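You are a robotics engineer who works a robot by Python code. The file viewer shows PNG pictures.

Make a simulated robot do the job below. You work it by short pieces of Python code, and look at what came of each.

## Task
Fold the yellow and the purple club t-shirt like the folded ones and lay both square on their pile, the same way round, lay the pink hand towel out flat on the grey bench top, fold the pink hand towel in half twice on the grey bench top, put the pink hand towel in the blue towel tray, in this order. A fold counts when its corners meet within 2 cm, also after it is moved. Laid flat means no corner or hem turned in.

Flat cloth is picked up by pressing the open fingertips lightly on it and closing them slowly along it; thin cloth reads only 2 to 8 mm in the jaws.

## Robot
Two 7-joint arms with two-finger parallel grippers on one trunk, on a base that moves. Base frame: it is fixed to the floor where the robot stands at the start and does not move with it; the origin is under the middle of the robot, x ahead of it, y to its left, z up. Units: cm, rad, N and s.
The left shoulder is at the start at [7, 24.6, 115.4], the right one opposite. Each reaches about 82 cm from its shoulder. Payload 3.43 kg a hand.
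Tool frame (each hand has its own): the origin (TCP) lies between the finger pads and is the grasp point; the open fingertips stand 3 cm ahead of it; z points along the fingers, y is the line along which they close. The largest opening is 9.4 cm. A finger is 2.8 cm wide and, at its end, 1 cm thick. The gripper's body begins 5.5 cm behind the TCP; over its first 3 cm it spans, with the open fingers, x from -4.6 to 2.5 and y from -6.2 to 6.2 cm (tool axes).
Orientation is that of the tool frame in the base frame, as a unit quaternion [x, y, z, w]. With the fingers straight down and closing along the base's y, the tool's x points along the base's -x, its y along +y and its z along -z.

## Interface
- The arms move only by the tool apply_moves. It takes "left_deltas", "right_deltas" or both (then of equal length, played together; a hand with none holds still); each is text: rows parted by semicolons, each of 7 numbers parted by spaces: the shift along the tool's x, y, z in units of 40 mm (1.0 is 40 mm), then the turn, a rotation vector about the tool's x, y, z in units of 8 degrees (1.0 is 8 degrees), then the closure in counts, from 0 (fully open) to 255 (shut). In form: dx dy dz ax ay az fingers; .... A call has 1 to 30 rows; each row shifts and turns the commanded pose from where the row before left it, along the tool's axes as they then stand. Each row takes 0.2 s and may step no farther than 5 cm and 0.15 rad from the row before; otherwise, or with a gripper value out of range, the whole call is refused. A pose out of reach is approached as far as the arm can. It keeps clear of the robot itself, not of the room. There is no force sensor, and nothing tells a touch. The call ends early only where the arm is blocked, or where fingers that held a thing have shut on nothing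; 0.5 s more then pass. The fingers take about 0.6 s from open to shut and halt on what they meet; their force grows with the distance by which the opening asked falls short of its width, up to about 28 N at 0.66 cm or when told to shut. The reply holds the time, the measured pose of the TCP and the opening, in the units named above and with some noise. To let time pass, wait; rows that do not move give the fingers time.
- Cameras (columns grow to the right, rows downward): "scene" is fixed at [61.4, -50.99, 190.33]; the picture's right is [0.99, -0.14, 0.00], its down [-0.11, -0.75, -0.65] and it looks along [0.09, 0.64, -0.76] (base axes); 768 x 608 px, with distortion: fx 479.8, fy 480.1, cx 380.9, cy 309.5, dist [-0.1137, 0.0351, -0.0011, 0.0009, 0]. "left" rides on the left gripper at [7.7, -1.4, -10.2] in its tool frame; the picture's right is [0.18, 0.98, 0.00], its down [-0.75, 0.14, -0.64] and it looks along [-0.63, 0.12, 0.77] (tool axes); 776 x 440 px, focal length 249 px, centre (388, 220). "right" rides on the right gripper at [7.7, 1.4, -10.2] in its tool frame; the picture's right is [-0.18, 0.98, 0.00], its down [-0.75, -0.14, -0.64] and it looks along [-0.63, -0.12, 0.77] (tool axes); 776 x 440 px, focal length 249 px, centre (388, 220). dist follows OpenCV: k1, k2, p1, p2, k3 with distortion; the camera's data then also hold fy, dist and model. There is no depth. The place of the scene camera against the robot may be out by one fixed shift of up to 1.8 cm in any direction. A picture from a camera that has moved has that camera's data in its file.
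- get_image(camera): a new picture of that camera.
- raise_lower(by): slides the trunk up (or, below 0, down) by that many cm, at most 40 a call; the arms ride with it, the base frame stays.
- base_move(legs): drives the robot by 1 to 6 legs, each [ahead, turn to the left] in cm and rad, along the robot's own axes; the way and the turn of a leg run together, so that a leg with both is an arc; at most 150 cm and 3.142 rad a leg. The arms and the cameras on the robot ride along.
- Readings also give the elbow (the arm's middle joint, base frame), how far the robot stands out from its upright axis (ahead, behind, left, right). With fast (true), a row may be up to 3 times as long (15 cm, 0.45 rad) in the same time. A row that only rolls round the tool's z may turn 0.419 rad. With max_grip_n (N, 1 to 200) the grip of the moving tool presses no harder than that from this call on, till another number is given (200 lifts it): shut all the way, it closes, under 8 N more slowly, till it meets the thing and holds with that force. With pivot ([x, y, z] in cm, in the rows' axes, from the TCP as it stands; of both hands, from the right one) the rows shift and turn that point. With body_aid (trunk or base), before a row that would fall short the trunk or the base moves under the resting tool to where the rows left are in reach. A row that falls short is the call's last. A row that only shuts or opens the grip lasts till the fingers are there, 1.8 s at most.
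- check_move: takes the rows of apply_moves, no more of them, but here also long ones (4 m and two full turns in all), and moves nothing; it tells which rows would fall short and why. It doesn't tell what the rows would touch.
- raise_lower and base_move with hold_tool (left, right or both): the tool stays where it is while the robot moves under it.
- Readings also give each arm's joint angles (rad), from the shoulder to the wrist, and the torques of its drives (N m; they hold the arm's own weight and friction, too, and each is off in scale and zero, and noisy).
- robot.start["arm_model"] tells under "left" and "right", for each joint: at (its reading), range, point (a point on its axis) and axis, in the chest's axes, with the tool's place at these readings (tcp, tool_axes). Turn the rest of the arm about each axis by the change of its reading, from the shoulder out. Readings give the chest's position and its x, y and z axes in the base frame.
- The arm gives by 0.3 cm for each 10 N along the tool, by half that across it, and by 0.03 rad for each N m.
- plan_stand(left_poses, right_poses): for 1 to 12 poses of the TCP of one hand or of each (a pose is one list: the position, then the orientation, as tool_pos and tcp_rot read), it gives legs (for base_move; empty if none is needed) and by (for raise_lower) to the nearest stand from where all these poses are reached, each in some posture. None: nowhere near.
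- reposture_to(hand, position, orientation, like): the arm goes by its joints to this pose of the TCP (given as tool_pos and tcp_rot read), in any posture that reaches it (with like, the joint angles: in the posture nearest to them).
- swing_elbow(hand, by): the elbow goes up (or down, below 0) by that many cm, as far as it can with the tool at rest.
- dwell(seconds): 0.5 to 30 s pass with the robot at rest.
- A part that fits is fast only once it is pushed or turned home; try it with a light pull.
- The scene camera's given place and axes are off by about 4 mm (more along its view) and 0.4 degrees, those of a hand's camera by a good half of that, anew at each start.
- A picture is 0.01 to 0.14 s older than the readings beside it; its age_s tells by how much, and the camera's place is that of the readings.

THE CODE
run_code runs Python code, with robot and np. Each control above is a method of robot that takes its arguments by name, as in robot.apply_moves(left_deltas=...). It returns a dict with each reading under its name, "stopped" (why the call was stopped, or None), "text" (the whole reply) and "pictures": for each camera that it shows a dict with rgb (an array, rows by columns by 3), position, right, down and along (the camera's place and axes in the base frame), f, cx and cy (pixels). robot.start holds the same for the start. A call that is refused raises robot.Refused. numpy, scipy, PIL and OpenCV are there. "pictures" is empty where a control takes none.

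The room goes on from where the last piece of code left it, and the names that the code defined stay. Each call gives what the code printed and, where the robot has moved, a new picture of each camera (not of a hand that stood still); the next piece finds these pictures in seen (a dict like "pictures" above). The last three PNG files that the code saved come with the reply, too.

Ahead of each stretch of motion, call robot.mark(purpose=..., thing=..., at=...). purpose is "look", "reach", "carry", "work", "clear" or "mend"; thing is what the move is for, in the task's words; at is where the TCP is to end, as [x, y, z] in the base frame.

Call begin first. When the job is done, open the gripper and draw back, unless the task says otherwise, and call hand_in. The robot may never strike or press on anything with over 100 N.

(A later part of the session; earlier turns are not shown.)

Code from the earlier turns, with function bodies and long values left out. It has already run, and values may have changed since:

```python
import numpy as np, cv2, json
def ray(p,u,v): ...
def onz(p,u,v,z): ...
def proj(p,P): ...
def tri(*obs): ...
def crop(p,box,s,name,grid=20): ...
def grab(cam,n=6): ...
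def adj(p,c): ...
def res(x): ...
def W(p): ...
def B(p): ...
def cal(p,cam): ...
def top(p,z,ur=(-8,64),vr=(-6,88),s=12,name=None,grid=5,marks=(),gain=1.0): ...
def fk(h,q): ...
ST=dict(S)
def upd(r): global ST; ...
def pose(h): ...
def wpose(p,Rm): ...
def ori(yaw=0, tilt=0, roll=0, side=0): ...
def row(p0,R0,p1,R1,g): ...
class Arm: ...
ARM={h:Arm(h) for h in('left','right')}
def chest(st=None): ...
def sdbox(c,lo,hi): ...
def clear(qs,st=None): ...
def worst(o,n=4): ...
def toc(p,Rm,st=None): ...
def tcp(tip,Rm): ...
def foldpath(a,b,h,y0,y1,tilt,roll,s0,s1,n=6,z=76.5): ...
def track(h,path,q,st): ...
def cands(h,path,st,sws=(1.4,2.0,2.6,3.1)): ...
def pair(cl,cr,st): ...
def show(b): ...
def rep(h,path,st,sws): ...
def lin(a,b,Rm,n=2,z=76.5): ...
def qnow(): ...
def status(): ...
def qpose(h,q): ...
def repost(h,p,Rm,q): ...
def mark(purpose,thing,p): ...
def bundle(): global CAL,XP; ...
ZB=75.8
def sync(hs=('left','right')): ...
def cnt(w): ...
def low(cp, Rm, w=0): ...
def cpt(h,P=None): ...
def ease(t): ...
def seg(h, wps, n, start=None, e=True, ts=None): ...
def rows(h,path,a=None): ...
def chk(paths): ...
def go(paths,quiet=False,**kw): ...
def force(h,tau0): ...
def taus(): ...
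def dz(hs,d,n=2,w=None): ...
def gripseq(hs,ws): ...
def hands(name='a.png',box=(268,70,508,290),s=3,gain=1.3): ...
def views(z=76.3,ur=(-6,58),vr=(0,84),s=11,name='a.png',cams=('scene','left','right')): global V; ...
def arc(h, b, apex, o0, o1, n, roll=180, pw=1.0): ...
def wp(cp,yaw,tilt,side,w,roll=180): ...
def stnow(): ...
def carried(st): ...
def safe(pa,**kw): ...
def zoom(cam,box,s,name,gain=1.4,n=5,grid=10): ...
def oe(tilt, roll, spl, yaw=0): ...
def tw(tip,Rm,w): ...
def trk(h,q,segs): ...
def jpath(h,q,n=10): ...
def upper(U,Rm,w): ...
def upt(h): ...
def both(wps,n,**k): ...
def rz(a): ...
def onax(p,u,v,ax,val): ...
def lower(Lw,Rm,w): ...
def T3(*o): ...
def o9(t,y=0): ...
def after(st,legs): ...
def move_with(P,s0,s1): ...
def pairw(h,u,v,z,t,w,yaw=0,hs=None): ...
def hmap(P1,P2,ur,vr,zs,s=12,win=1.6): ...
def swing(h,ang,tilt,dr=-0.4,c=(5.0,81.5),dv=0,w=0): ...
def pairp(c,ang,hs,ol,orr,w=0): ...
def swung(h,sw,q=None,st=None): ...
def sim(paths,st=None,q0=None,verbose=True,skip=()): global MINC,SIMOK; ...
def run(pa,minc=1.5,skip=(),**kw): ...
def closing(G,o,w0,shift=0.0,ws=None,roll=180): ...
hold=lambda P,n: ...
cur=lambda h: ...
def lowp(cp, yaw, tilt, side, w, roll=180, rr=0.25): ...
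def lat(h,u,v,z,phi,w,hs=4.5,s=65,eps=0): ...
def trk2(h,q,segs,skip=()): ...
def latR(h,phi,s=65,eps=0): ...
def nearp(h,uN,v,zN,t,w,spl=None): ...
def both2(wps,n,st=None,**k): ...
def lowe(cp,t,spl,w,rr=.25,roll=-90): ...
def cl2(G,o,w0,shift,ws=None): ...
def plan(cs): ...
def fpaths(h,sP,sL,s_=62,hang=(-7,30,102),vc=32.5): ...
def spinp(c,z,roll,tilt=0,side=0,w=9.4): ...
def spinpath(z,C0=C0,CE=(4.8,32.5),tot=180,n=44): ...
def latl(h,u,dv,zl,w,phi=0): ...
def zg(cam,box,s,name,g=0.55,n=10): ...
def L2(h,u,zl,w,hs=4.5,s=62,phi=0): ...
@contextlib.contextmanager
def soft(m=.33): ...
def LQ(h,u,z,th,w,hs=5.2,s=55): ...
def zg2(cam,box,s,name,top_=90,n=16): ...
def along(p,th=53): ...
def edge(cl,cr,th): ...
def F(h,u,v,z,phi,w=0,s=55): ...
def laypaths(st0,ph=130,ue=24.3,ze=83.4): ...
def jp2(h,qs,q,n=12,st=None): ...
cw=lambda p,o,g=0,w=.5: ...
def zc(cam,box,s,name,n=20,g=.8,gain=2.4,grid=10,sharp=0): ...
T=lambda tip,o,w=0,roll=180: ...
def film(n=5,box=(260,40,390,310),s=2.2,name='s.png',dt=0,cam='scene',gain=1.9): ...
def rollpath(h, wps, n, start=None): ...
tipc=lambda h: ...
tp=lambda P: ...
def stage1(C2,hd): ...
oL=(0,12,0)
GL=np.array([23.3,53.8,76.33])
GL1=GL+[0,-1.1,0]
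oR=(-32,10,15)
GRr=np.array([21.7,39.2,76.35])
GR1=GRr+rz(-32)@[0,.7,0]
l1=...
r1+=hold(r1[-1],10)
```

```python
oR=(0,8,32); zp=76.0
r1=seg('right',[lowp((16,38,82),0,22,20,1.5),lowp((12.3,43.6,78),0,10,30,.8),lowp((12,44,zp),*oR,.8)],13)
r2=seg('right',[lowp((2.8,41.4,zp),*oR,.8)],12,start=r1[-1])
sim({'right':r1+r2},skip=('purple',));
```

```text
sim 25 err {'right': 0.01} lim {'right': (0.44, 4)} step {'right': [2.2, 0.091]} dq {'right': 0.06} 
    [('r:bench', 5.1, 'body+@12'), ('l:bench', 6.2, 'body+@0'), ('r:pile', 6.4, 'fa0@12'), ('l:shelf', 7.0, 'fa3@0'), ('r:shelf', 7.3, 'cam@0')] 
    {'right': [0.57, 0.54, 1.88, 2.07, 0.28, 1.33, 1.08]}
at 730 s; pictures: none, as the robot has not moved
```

```python
mark('mend','purple club t-shirt hem',r2[-1][0])
if run({'right':r1+r2},minc=3,skip=('purple',)): views(76.4,(-2,58),(10,82),13,cams=('scene','left'))
```

```text
sim 25 err {'right': 0.01} lim {'right': (0.44, 4)} step {'right': [2.2, 0.091]} dq {'right': 0.06} 
    [('r:bench', 5.1, 'body+@12'), ('l:bench', 6.2, 'body+@0'), ('r:pile', 6.4, 'fa0@12'), ('l:shelf', 7.0, 'fa3@0'), ('r:shelf', 7.3, 'cam@0')] 
    {'right': [0.57, 0.54, 1.88, 2.07, 0.28, 1.33, 1.08]}
err {'right': ([0.02, 0.06, 0.08], 0.003)}
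t 735.5 stopped None chest [-32.1  32.8 115. ] 3.8
  left tip [46.92 50.24 78.72] z [ 0.71  0.12 -0.69] grip 0.28 q [ 1.34 -0.13  0.7   0.29  1.47  0.56  0.75] sw 2.45 elb [  1.  54. 106.]
  right tip [ 2.83 41.45 76.86] z [ 0.14  0.52 -0.84] grip 0.8 q [0.56 0.54 1.88 2.07 0.27 1.34 1.07] sw 1.04 elb [-8. -3. 93.]
   [('r:bench', 5.2, 'body+'), ('l:bench', 6.2, 'body+'), ('l:shelf', 7.0, 'fa3'), ('r:pile', 8.2, 'fa0'), ('l:towel', 8.6, 'fa3')]
at 736 s; pictures: scene, right, a.png, b.png
```

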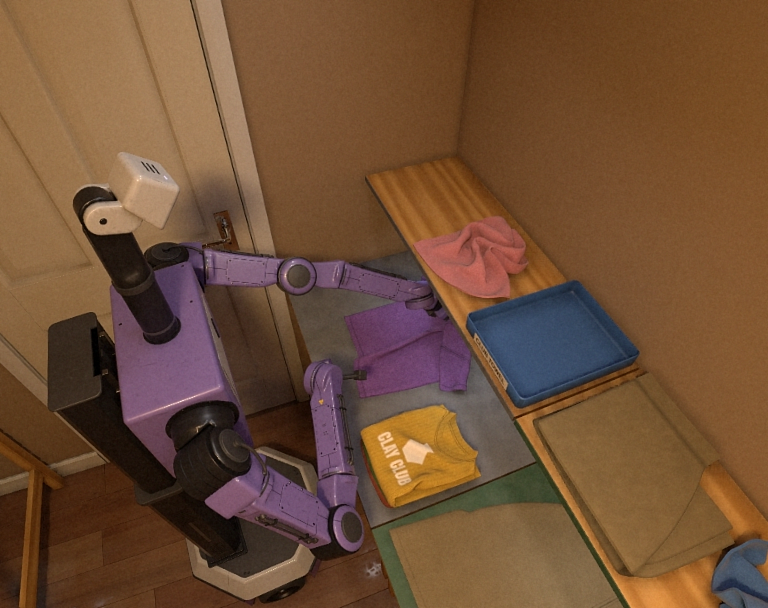

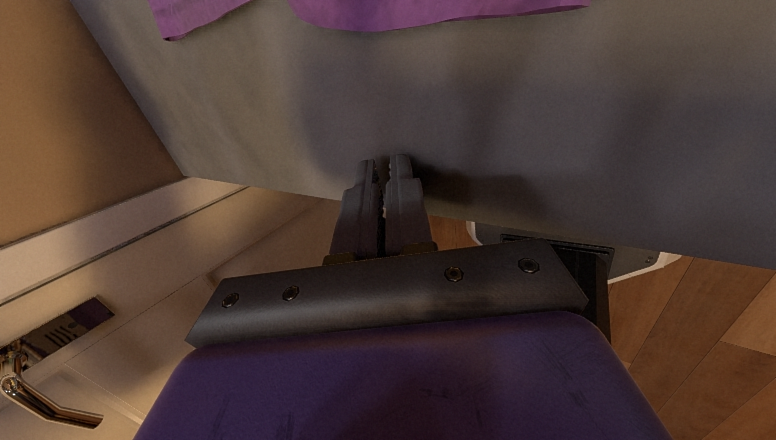

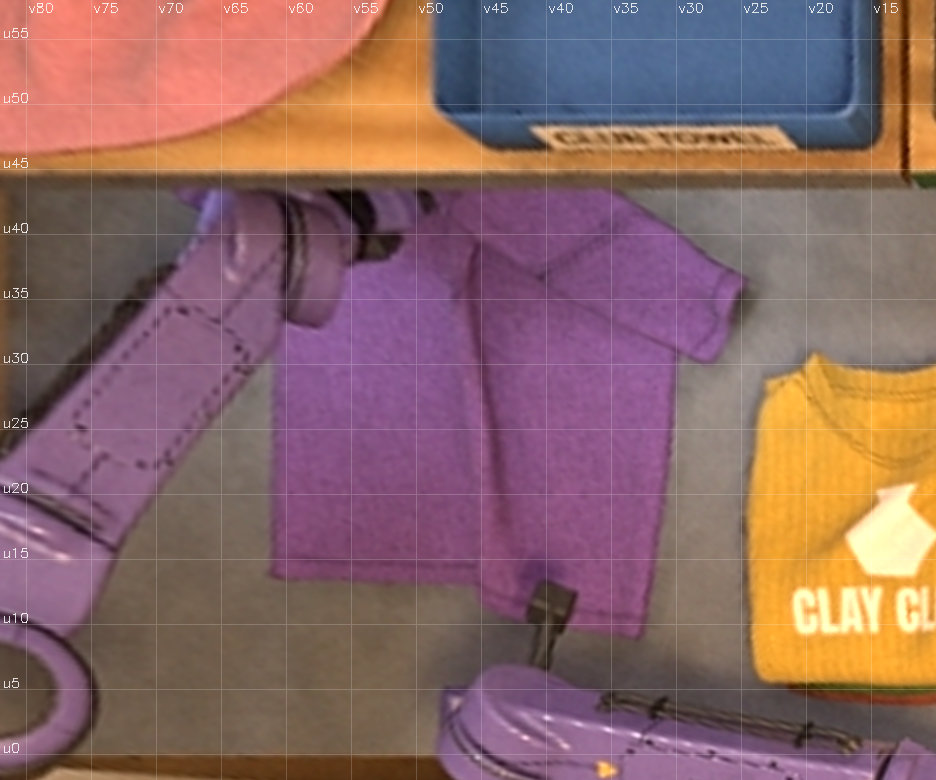

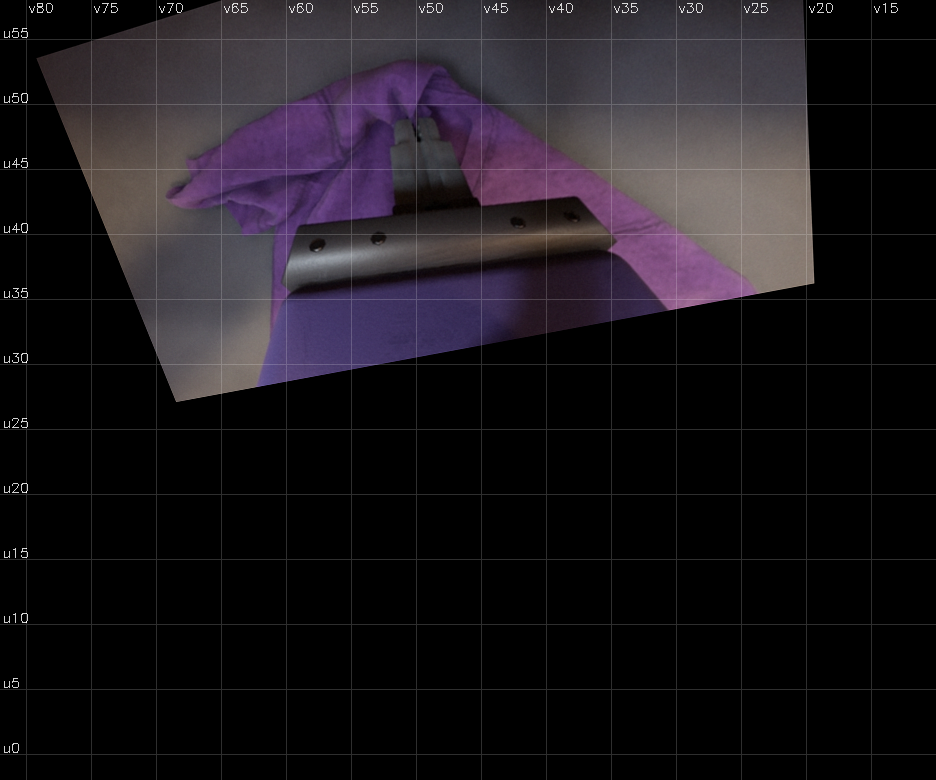

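```python
oR=(-5,15,0); GRr=np.array([10.1,34.0,ZB])
r1=seg('right',[lowp((4,40,79),0,10,24,2.5),wp(GRr+[-.5,0,4.5],-4,15,4,4.2),wp(GRr+[0,0,2.2],*oR,4.2)],10)
mark('mend','purple club t-shirt hem corner',r1[-1][0])
if run({'right':r1},minc=3,skip=('purple',)):
    VR=cal(grab('right',5),'right'); top(VR,76.2,(2,22),(24,54),34,'a.png',grid=2,gain=1.8)
VL=zc('left',(268,80,508,260),4.6,'l.png',14,1,3.2,10,1.5)
```

```text
sim 10 err {'right': 0} lim {'right': (0.4, 4)} step {'right': [2.3, 0.081]} dq {'right': 0.1} 
    [('l:bench', 6.2, 'body+@0'), ('r:bench', 6.2, 'body+@0'), ('l:shelf', 7.0, 'fa3@0'), ('r:pile', 7.8, 'body+@9'), ('l:towel', 8.6, 'fa3@0')] 
    {'right': [1.01, 0.42, 1.67, 1.87, 0.15, 1.94, 0.94]}
err {'right': ([-0.08, 0.08, 0.1], 0.007)}
t 738.1 stopped None chest [-32.1  32.8 115. ] 3.8
  left tip [46.92 50.22 78.7 ] z [ 0.71  0.12 -0.69] grip 0.28 q [ 1.34 -0.13  0.7   0.29  1.47  0.56  0.75] sw 2.45 elb [  1.  54. 106.]
  right tip [11.39 33.97 78.47] z [ 0.26 -0.02 -0.96] grip 4.2 q [1.01 0.42 1.66 1.88 0.15 1.93 0.95] sw 1.37 elb [  1.   1. 101.]
   [('l:bench', 6.1, 'body+'), ('l:shelf', 7.0, 'fa3'), ('r:pile', 7.9, 'body+'), ('l:towel', 8.6, 'fa3'), ('arms', 9.5, 'elbow/wrist')]
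at 738 s; pictures: scene, right, a.png, l.png
```

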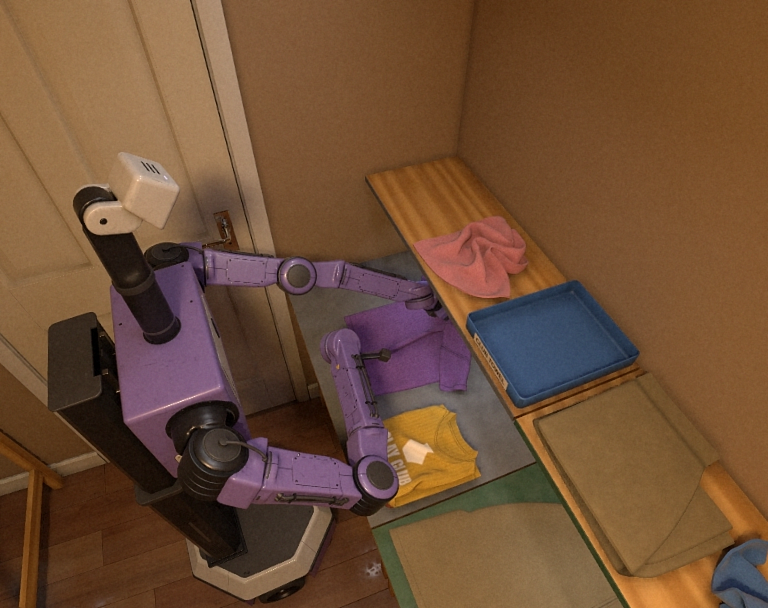

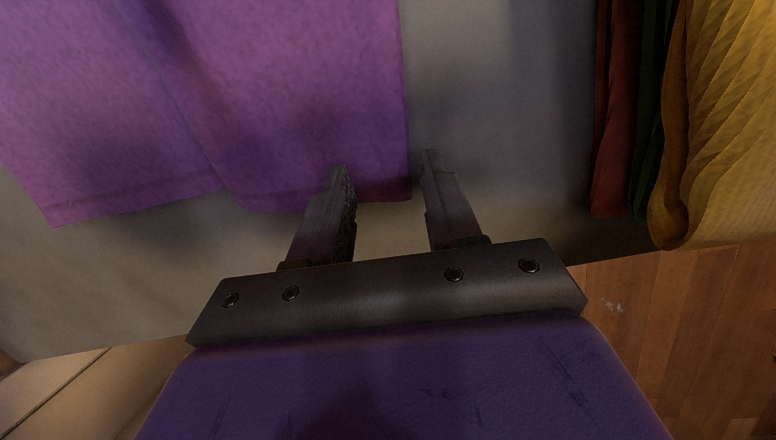

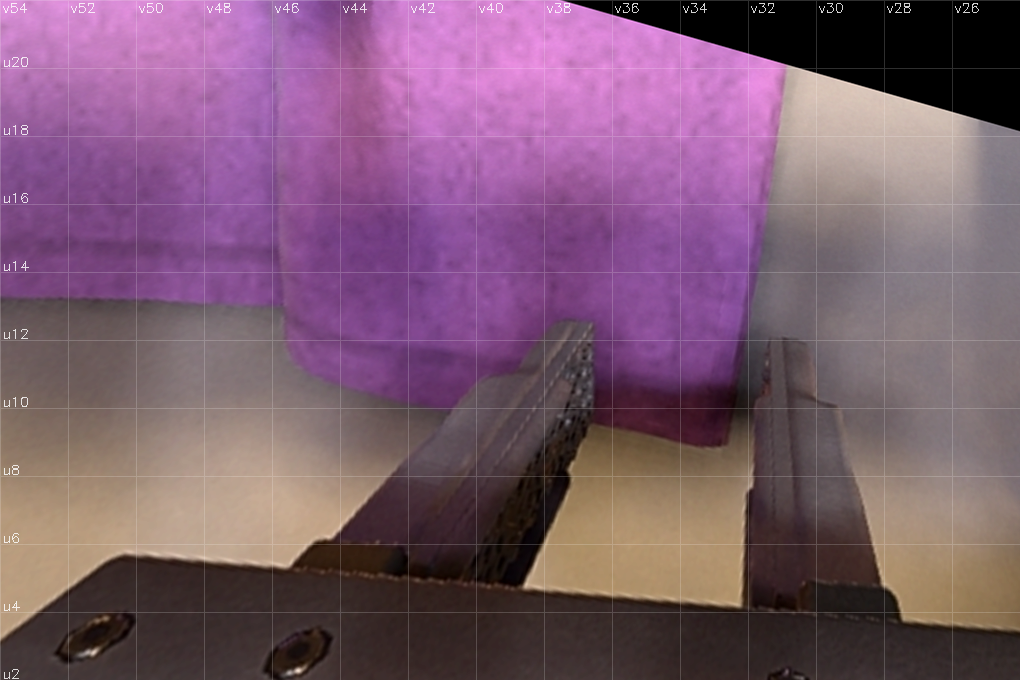

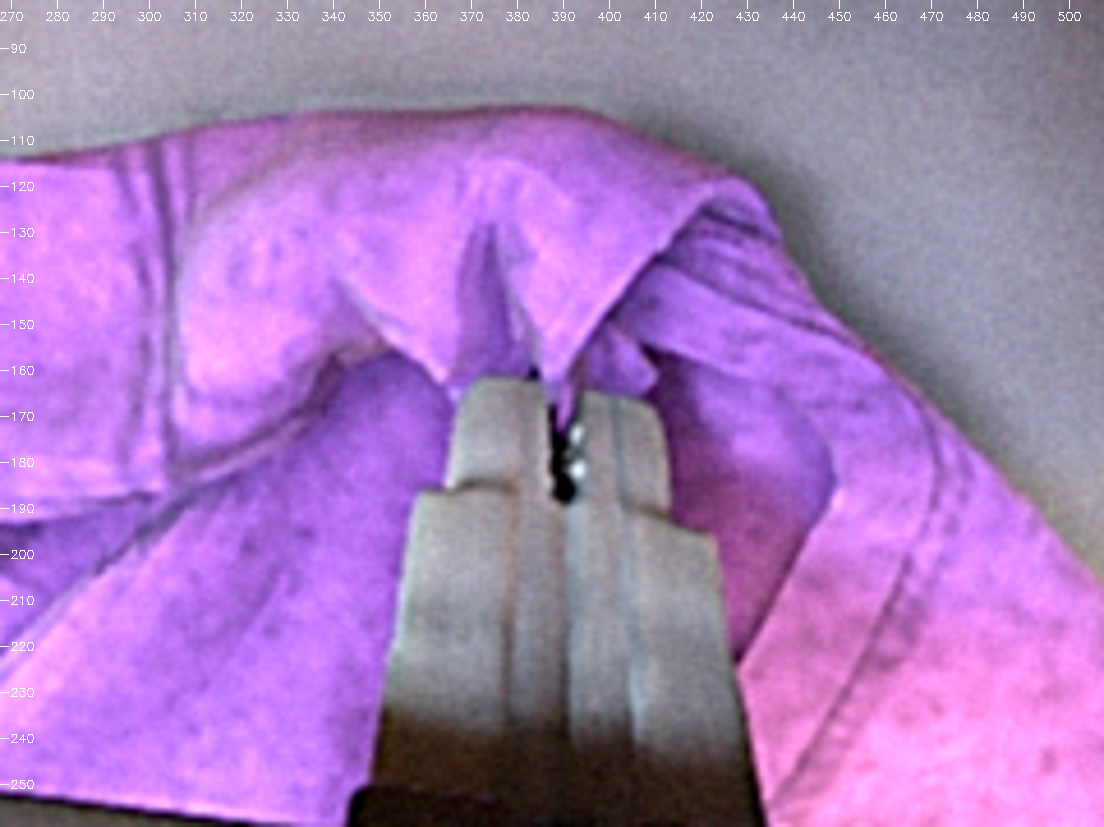

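```python
oL=(0,12,14); GL=np.array([14.5,59.8,ZB])
l1=[cw((47,50.2,77.8),(6,46,4),1.6),cw((46.7,50.2,78.3),(6,46,4),2.6)]
l1+=seg('left',[lowp((44,50.5,81),6,48,4,3),lowp((33,54,85),5,44,8,3.6)],9,start=l1[-1])
mark('clear','purple club t-shirt',l1[-1][0])
if run({'left':l1},minc=2,skip=('purple',)): views(76.6,(-2,58),(10,82),13,cams=('scene','left'))
```

```text
sim 11 err {'left': 0.01} lim {'left': (0.16, 4)} step {'left': [2.3, 0.019]} dq {'left': 0.24} 
    [('l:shelf', 4.0, 'wrist@6'), ('l:towel', 5.7, 'cam@10'), ('l:bench', 6.3, 'body+@0'), ('r:pile', 7.9, 'body+@0'), ('arms', 8.4, 'elbow/wrist@0')] 
    {'left': [2.11, 0.12, 0.39, 1.63, 0.82, 0.65, 1.77]}
err {'left': ([-0.12, 0.02, 0.08], 0.005)}
t 740.9 stopped None chest [-32.1  32.8 115.1] 3.8
  left tip [32.88 54.01 86.29] z [ 0.68  0.16 -0.71] grip 3.43 q [2.11 0.11 0.38 1.64 0.82 0.64 1.79] sw 2.81 elb [ -1.  62. 128.]
  right tip [11.42 33.98 78.46] z [ 0.26 -0.02 -0.96] grip 4.2 q [1.   0.42 1.67 1.88 0.14 1.94 0.95] sw 1.36 elb [  1.   1. 100.]
   [('l:shelf', 4.0, 'cam'), ('l:towel', 5.5, 'cam'), ('r:pile', 7.9, 'body+'), ('l:purple', 8.1, 'cam'), ('arms', 9.4, 'wrist/wrist')]
at 741 s; pictures: scene, left, a.png, b.png
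```

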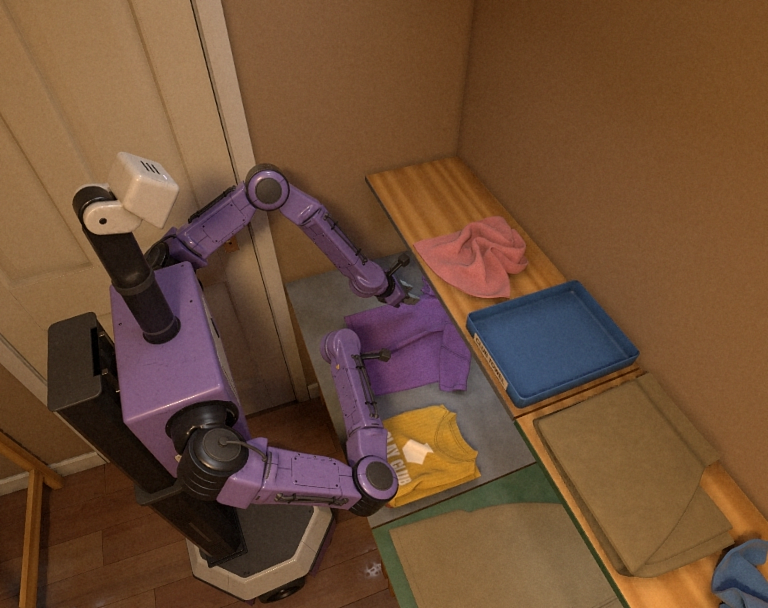

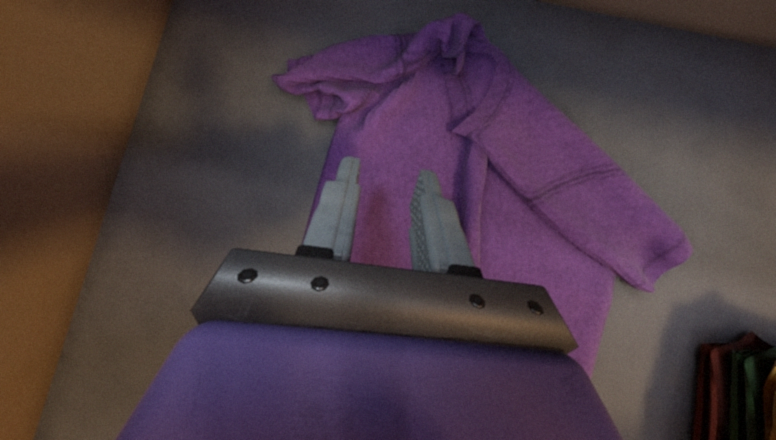

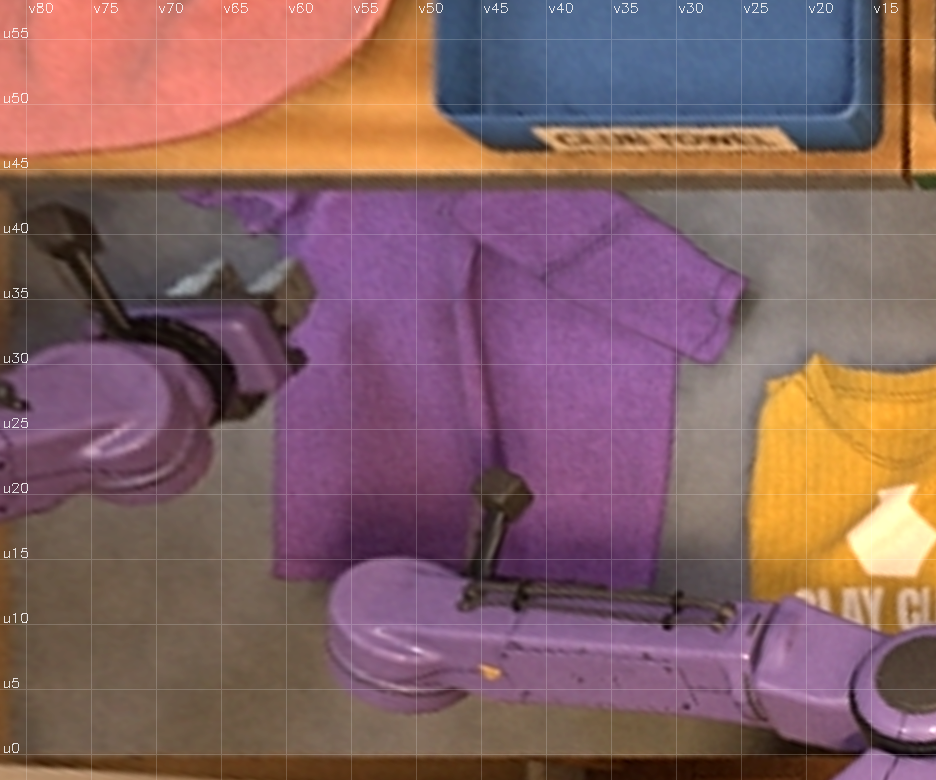

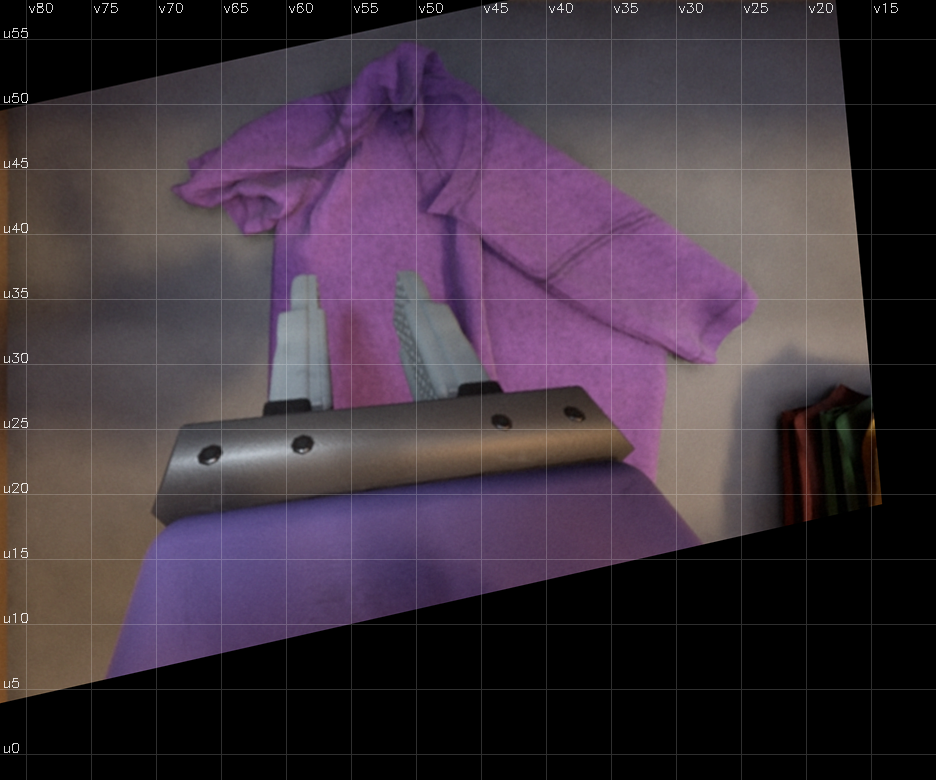

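```python
oL=(0,14,10); GL=np.array([14.4,59.8,ZB])
l1=seg('left',[lowp((21,58,83),2,26,10,4),wp(GL+[0,0,2.2],*oL,4.0)],10)
mark('mend','purple club t-shirt hem corners',l1[-1][0])
if run({'left':l1},minc=2,skip=('purple',)):
    VL=cal(grab('left',5),'left'); top(VL,76.2,(6,26),(42,68),34,'a.png',grid=2,gain=1.8)
```

```text
sim 10 err {'left': 0} lim {'left': (0.52, 2)} step {'left': [2.4, 0.067]} dq {'left': 0.1} 
    [('l:shelf', 4.2, 'cam@0'), ('l:towel', 5.8, 'cam@0'), ('r:pile', 7.9, 'body+@0'), ('l:bench', 8.9, 'body+@9'), ('arms', 9.2, 'wrist/wrist@1')] 
    {'left': [2.19, 0.21, 0.25, 1.94, 1.4, 0.53, 1.25]}
err {'left': ([-0.1, 0.06, 0.04], 0.003)}
t 743.5 stopped None chest [-32.1  32.8 115.1] 3.8
  left tip [15.66 59.8  78.37] z [ 0.24  0.17 -0.96] grip 4.03 q [2.19 0.21 0.24 1.94 1.39 0.52 1.26] sw 2.82 elb [ -2.  65. 129.]
  right tip [11.42 33.98 78.46] z [ 0.26 -0.02 -0.96] grip 4.2 q [1.   0.42 1.67 1.88 0.14 1.94 0.95] sw 1.36 elb [  1.   1. 100.]
   [('r:pile', 7.9, 'body+'), ('l:bench', 8.9, 'body+'), ('l:frame', 9.3, 'elbow'), ('r:bench', 9.6, 'body+'), ('l:wall', 11.2, 'elbow')]
at 743 s; pictures: scene, left, a.png
```

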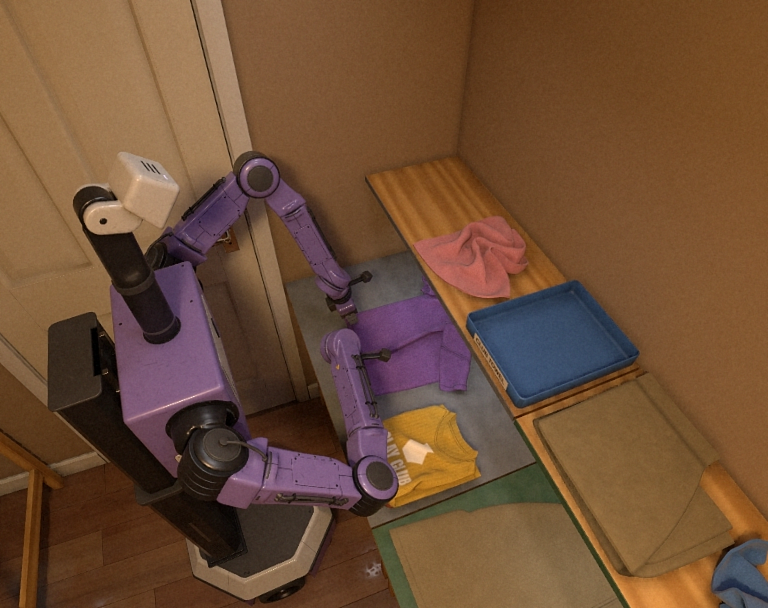

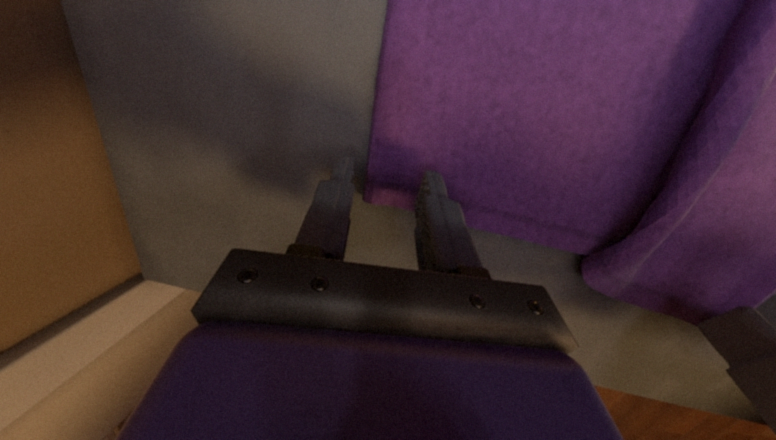

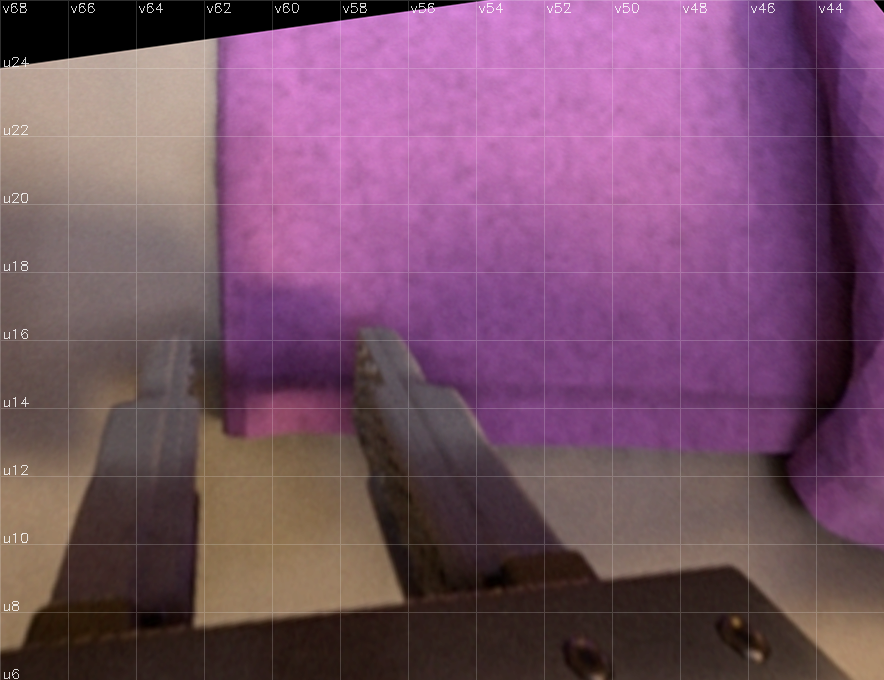

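```python
oL=(0,14,2); GL=np.array([14.2,60.5,ZB]); oR=(-7,15,0); GRr=np.array([10.0,33.5,ZB])
ws=[3.4,2.8,2.2,1.6,1.1,.5,.5]
pl=seg('left',[wp(GL,*oL,4.0)],3)+closing(GL,oL,4.0,-1.6,ws=ws); pr=seg('right',[wp(GRr,*oR,4.0)],3)+closing(GRr,oR,4.0,1.6,ws=ws)
r=run({'left':pl,'right':pr},minc=2,skip=('purple',),quiet=True); print(ST['left_grip_width'],ST['right_grip_width'],{h:cpt(h).round(2) for h in ARM})
if r and min(ST['left_grip_width'],ST['right_grip_width'])>0.15:
    pl=seg('left',[wp([9,63.4,77.3],0,12,8,0),wp([-1,63.6,77.2],0,8,12,0)],16); pr=seg('right',[wp([7.5,33.6,77.3],-2,12,-4,0),wp([-1,33.3,77.2],0,8,-6,0)],16)
    if run({'left':pl,'right':pr},minc=2,skip=('purple',)): views(76.4,(-6,54),(10,82),13,cams=('scene','right'))
```

```text
sim 10 err {'left': 0, 'right': 0.01} lim {'left': (0.58, 4), 'right': (0.65, 4)} step {'left': [1.1, 0.06], 'right': [1.0, 0.015]} dq {'left': 0.06, 'right': 0.02} 
    [('l:frame', 5.8, 'elbow@2'), ('r:pile', 6.4, 'body+@2'), ('l:bench', 7.2, 'body+@8'), ('r:bench', 7.3, 'body-@2'), ('l:wall', 7.7, 'elbow@2')] 
    {'left': [2.12, 0.31, 0.25, 1.91, 1.36, 0.4, 1.29], 'right': [0.97, 0.37, 1.66, 1.8, 0.12, 1.91, 0.98]}
0.34 0.36 {'left': array([14.08, 58.97, 76.22]), 'right': array([10.14, 35.11, 76.14])}
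sim 16 err {'left': 0.01, 'right': 0.01} lim {'left': (0.15, 4), 'right': (0.47, 4)} step {'left': [1.3, 0.021], 'right': [1.0, 0.027]} dq {'left': 0.05, 'right': 0.02} 
    [('l:frame', 4.9, 'elbow@15'), ('l:wall', 6.8, 'elbow@15'), ('l:bench', 7.3, 'body+@0'), ('r:bench', 7.5, 'body-@0'), ('r:pile', 7.7, 'body+@3')] 
    {'left': [2.28, 0.37, 0.11, 2.37, 0.86, 0.65, 1.65], 'right': [1.01, 0.38, 1.53, 2.05, 0.14, 2.12, 0.99]}
err {'left': ([-0.09, 0.08, 0.05], 0.004), 'right': ([-0.01, 0.08, 0.05], 0.004)}
t 749.6 stopped None chest [-32.1  32.8 115. ] 3.8
  left tip [ 0.3  63.65 77.45] z [ 0.14  0.21 -0.97] grip 0.34 q [2.29 0.36 0.11 2.38 0.85 0.66 1.66] sw 2.76 elb [ -5.  69. 131.]
  right tip [ 0.37 33.4  77.45] z [ 0.14 -0.1  -0.98] grip 0.36 q [1.01 0.38 1.53 2.05 0.14 2.13 1.  ] sw 1.4 elb [  1.   2. 100.]
   [('l:frame', 4.9, 'elbow'), ('l:wall', 6.8, 'elbow'), ('l:bench', 8.3, 'body+'), ('r:bench', 8.8, 'body-'), ('r:pile', 9.5, 'body+')]
at 750 s; pictures: scene, right, left, a.png, b.png
```

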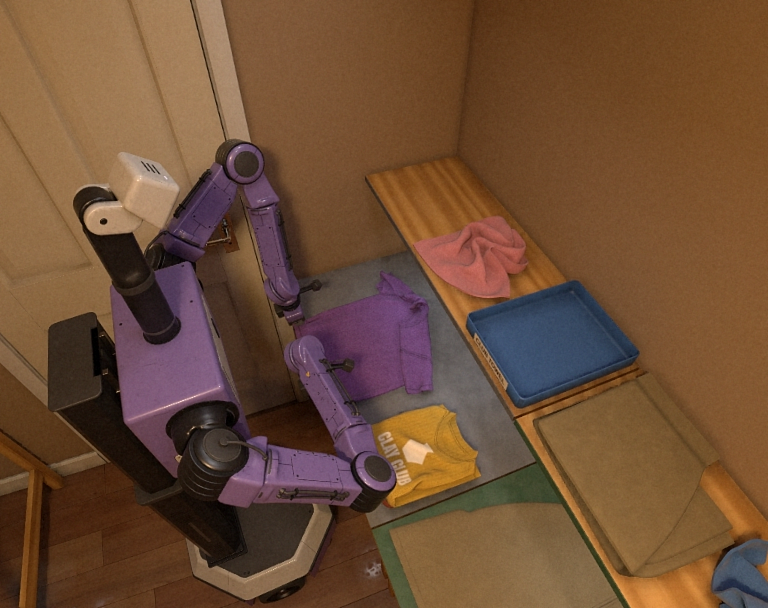

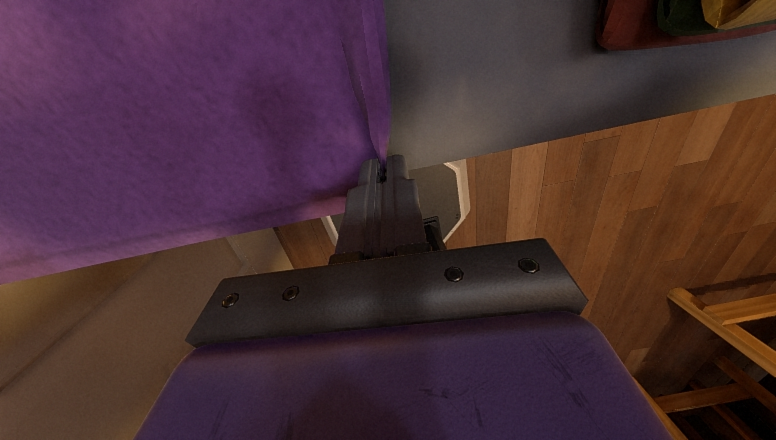

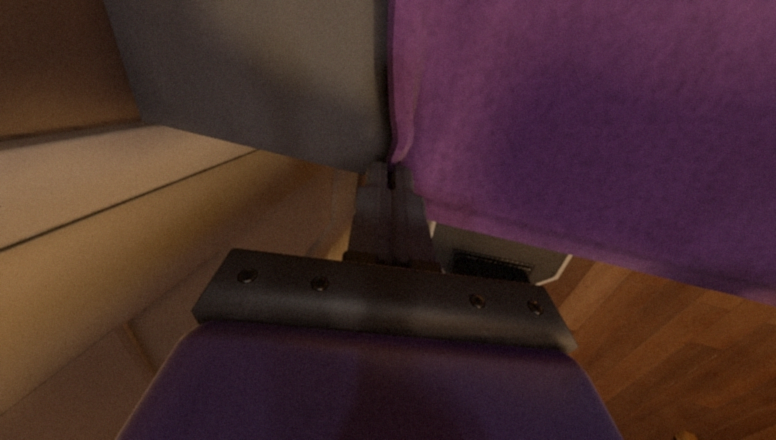

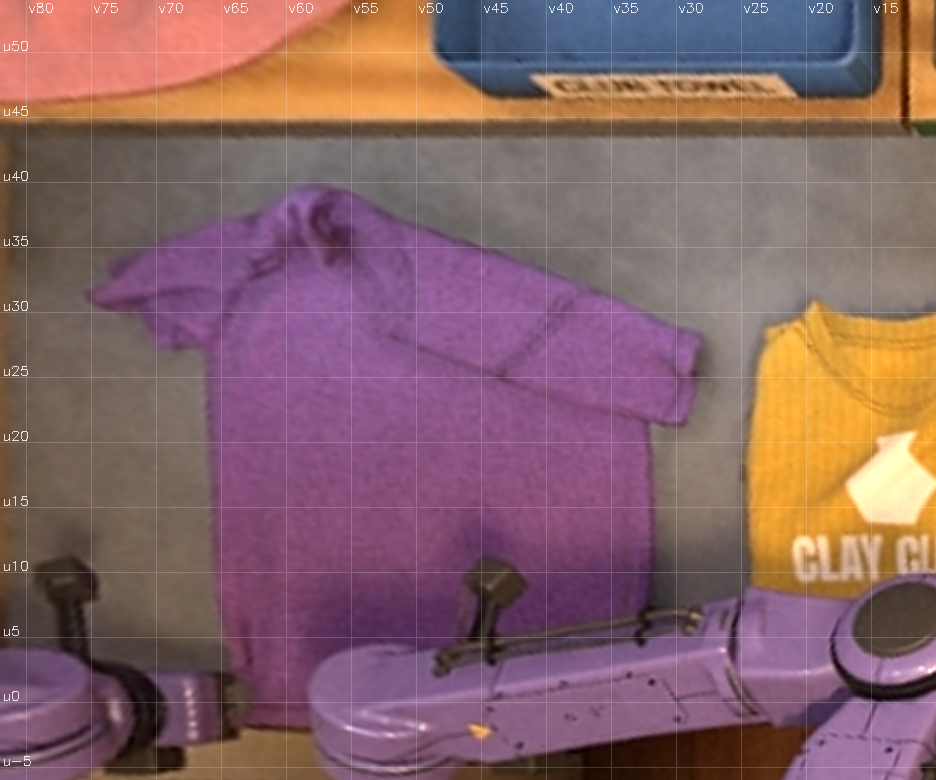

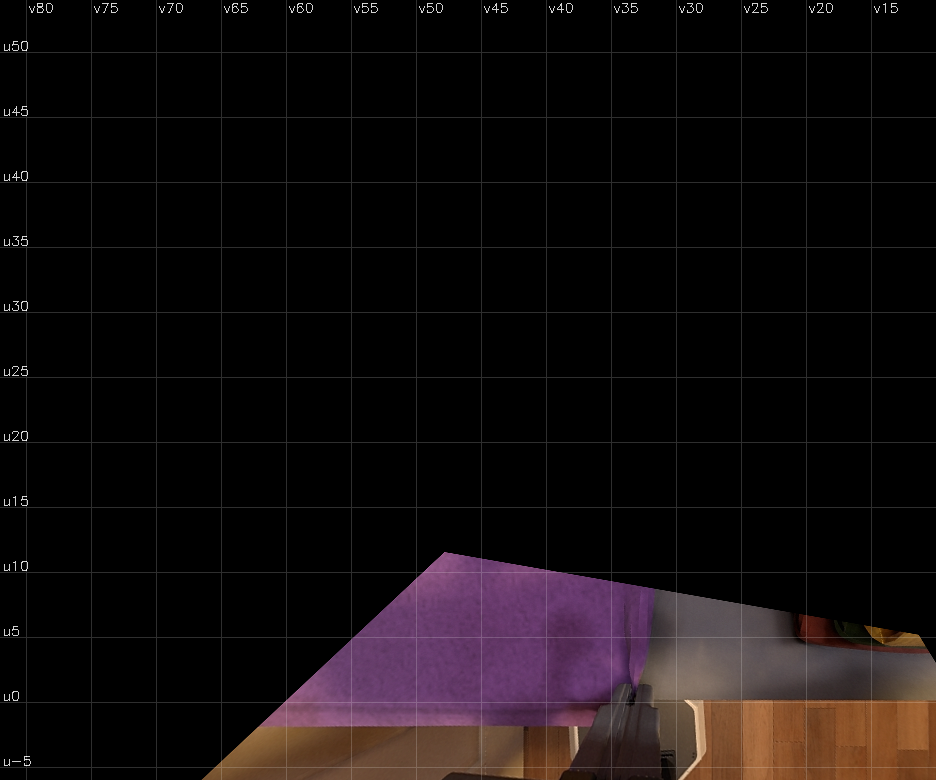

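```python
tl=lambda h:tipc(h).round(2)
a=rollpath('left',[((.3,64.2,77.3),(0,8,12,180),1.8),((.5,66,77.6),(0,8,12,180),3),((6,65.5,82),(0,14,12,165),3.2),((29,63.5,84),(0,24,10,90),3.2)],22,(tl('left'),(0,8,12,180),0))
b=rollpath('right',[((.4,32.8,77.3),(0,8,-6,180),1.8),((.6,31,77.6),(0,8,-6,180),3),((6,33,82),(0,10,0,165),3.2),((23.5,41,81),(-10,12,6,90),3.2)],22,(tl('right'),(0,8,-6,180),0))
mark('mend','purple club t-shirt shoulders',a[-1][0])
with soft(): sim({'left':a,'right':b},skip=('purple',))
```

```text
sim 22 err {'left': 0, 'right': 0.01} lim {'left': (0.14, 4), 'right': (0.4, 4)} step {'left': [1.8, 0.098], 'right': [1.8, 0.083]} dq {'left': 0.06, 'right': 0.09} 
    [('l:frame', 0.9, 'elbow@14'), ('l:wall', 2.8, 'elbow@14'), ('l:shelf', 4.2, 'wrist@21'), ('arms', 5.7, 'box/cam@21'), ('r:shelf', 6.1, 'wrist@21')] 
    {'left': [2.04, 0.51, 0.54, 1.58, 1.3, 0.78, 2.35], 'right': [1.29, 0.14, 1.57, 1.27, 0.66, 1.57, -0.6]}
at 750 s; pictures: none, as the robot has not moved
```

```python
for rl,sd,rr_ in ((90,22,90),(270,12,270),(270,12,90)):
    a=rollpath('left',[((.3,64.2,77.3),(0,8,12,180),1.8),((.5,66,77.6),(0,8,14,180),3),((6,65,82),(0,14,18,180+(rl-180)*.15),3.2),((29,63.5,83),(0,24,sd,rl),3.2),((31,63,79),(0,24,sd,rl),3.2),((31,62,88),(0,45,sd,rl),3.2),((41,60,78.5),(0,50,sd*.5,rl),3.2)],40,(tl('left'),(0,8,12,180),0))
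    b=rollpath('right',[((.4,32.8,77.3),(0,8,-6,180),1.8),((.6,31,77.6),(0,8,-6,180),3),((6,33,82),(0,10,0,180+(rr_-180)*.15),3.2),((23.5,41,81),(-14,10,6,rr_),3.2),((24.5,41,76.5),(-14,10,6,rr_),3.2),((30,35,88),(-8,45,0,rr_),3.2),((41,30,78.5),(0,50,0,rr_),3.2)],40,(tl('right'),(0,8,-6,180),0))
    print(rl,sd,rr_)
    with soft(): sim({'left':a,'right':b},skip=('purple',))
```

```text
90 22 90
sim 40 err {'left': 0.01, 'right': 0.01} lim {'left': (0.0, 7), 'right': (0.4, 4)} step {'left': [3.0, 0.118], 'right': [3.5, 0.11]} dq {'left': 0.15, 'right': 0.12} 
    [('arms', 1.9, 'wrist/cam@25'), ('l:frame', 3.3, 'elbow@34'), ('l:bench', 3.8, 'body-@39'), ('r:pile', 3.8, 'body-@39'), ('r:bench', 4.1, 'body-@39')] 
    {'left': [1.58, 0.38, 0.77, 1.14, 0.44, 0.62, 3.0], 'right': [1.25, 0.24, 1.38, 1.06, 0.18, 1.01, -0.35]}
270 12 270
sim 40 err {'left': 0.01, 'right': 0} lim {'left': (0.0, 2), 'right': (0.33, 2)} step {'left': [3.4, 0.115], 'right': [3.5, 0.164]} dq {'left': 0.23, 'right': 0.11} 
    [('r:pile', 1.2, 'cam@39'), ('r:bench', 4.1, 'body+@39'), ('l:bench', 4.2, 'body+@39'), ('l:frame', 4.4, 'elbow@0'), ('l:shelf', 4.5, 'wrist@23')] 
    {'left': [1.74, 0.15, 0.3, 1.15, 0.39, 0.37, 0.59], 'right': [0.82, 0.15, 2.17, 1.06, -0.29, 1.12, 2.29]}
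270 12 90
sim 40 err {'left': 0.01, 'right': 0.01} lim {'left': (0.0, 2), 'right': (0.4, 4)} step {'left': [3.4, 0.115], 'right': [3.5, 0.11]} dq {'left': 0.23, 'right': 0.12} 
    [('arms', 1.7, 'cam/cam@23'), ('r:pile', 3.8, 'body-@39'), ('r:bench', 4.1, 'body-@39'), ('l:bench', 4.2, 'body+@39'), ('l:frame', 4.4, 'elbow@0')] 
    {'left': [1.74, 0.15, 0.3, 1.15, 0.39, 0.37, 0.59], 'right': [1.25, 0.24, 1.38, 1.06, 0.18, 1.01, -0.35]}
at 750 s; pictures: none, as the robot has not moved
```

```python
a=rollpath('left',[((.3,64.2,77.3),(0,8,12,180),1.8),((.5,66,77.6),(0,8,14,180),3),((6,65,82),(0,14,16,193),3.2),((28,63.5,84),(0,26,10,265),3.2)],22,(tl('left'),(0,8,12,180),0))
b=rollpath('right',[((.4,32.8,77.3),(0,8,-6,180),1.8),((.6,31,77.6),(0,8,-6,180),3),((6,33,82),(0,10,0,167),3.2),((23,39.5,81.5),(-14,12,6,90),3.2)],22,(tl('right'),(0,8,-6,180),0))
if run({'left':a,'right':b},minc=2.5,skip=('purple',)):
    VL=zc('left',(188,20,588,260),3,'l.png',14,1,2.4,20,1.5); VR=zc('right',(188,20,588,260),3,'r.png',8,1,2.2,20,.5)
    top(VL,77,(18,46),(46,78),30,'a.png',grid=2)
```

```text
sim 22 err {'left': 0.01, 'right': 0.01} lim {'left': (0.01, 2), 'right': (0.4, 4)} step {'left': [1.9, 0.092], 'right': [1.8, 0.08]} dq {'left': 0.14, 'right': 0.09} 
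    [('arms', 3.4, 'cam/cam@21'), ('l:frame', 4.4, 'elbow@0'), ('l:shelf', 5.9, 'wrist@21'), ('l:wall', 6.3, 'elbow@0'), ('r:shelf', 6.4, 'wrist@21')] 
    {'left': [2.16, -0.39, -0.31, 1.66, 1.31, -0.28, 0.7], 'right': [1.3, 0.19, 1.57, 1.35, 0.64, 1.61, -0.52]}
err {'left': ([-0.09, 0.05, 0.06], 0.005), 'right': ([-0.0, 0.08, 0.11], 0.004)}
t 754.9 stopped None chest [-32.1  32.8 115.1] 3.8
  left tip [27.92 63.55 84.07] z [ 0.44  0.15 -0.88] grip 3.3 q [ 2.19 -0.3  -0.23  1.66  1.11 -0.2   0.78] sw -2.76 elb [ -2.  51. 129.]
  right tip [23.01 39.58 81.61] z [ 0.23  0.05 -0.97] grip 3.05 q [ 1.3   0.19  1.57  1.35  0.64  1.6  -0.51] sw 1.59 elb [  5.   8. 107.]
   [('arms', 3.3, 'cam/cam'), ('l:shelf', 6.1, 'wrist'), ('r:shelf', 6.5, 'wrist'), ('r:towel', 8.0, 'wrist'), ('l:towel', 9.9, 'wrist')]
at 755 s; pictures: scene, right, left, l.png, r.png, a.png
```

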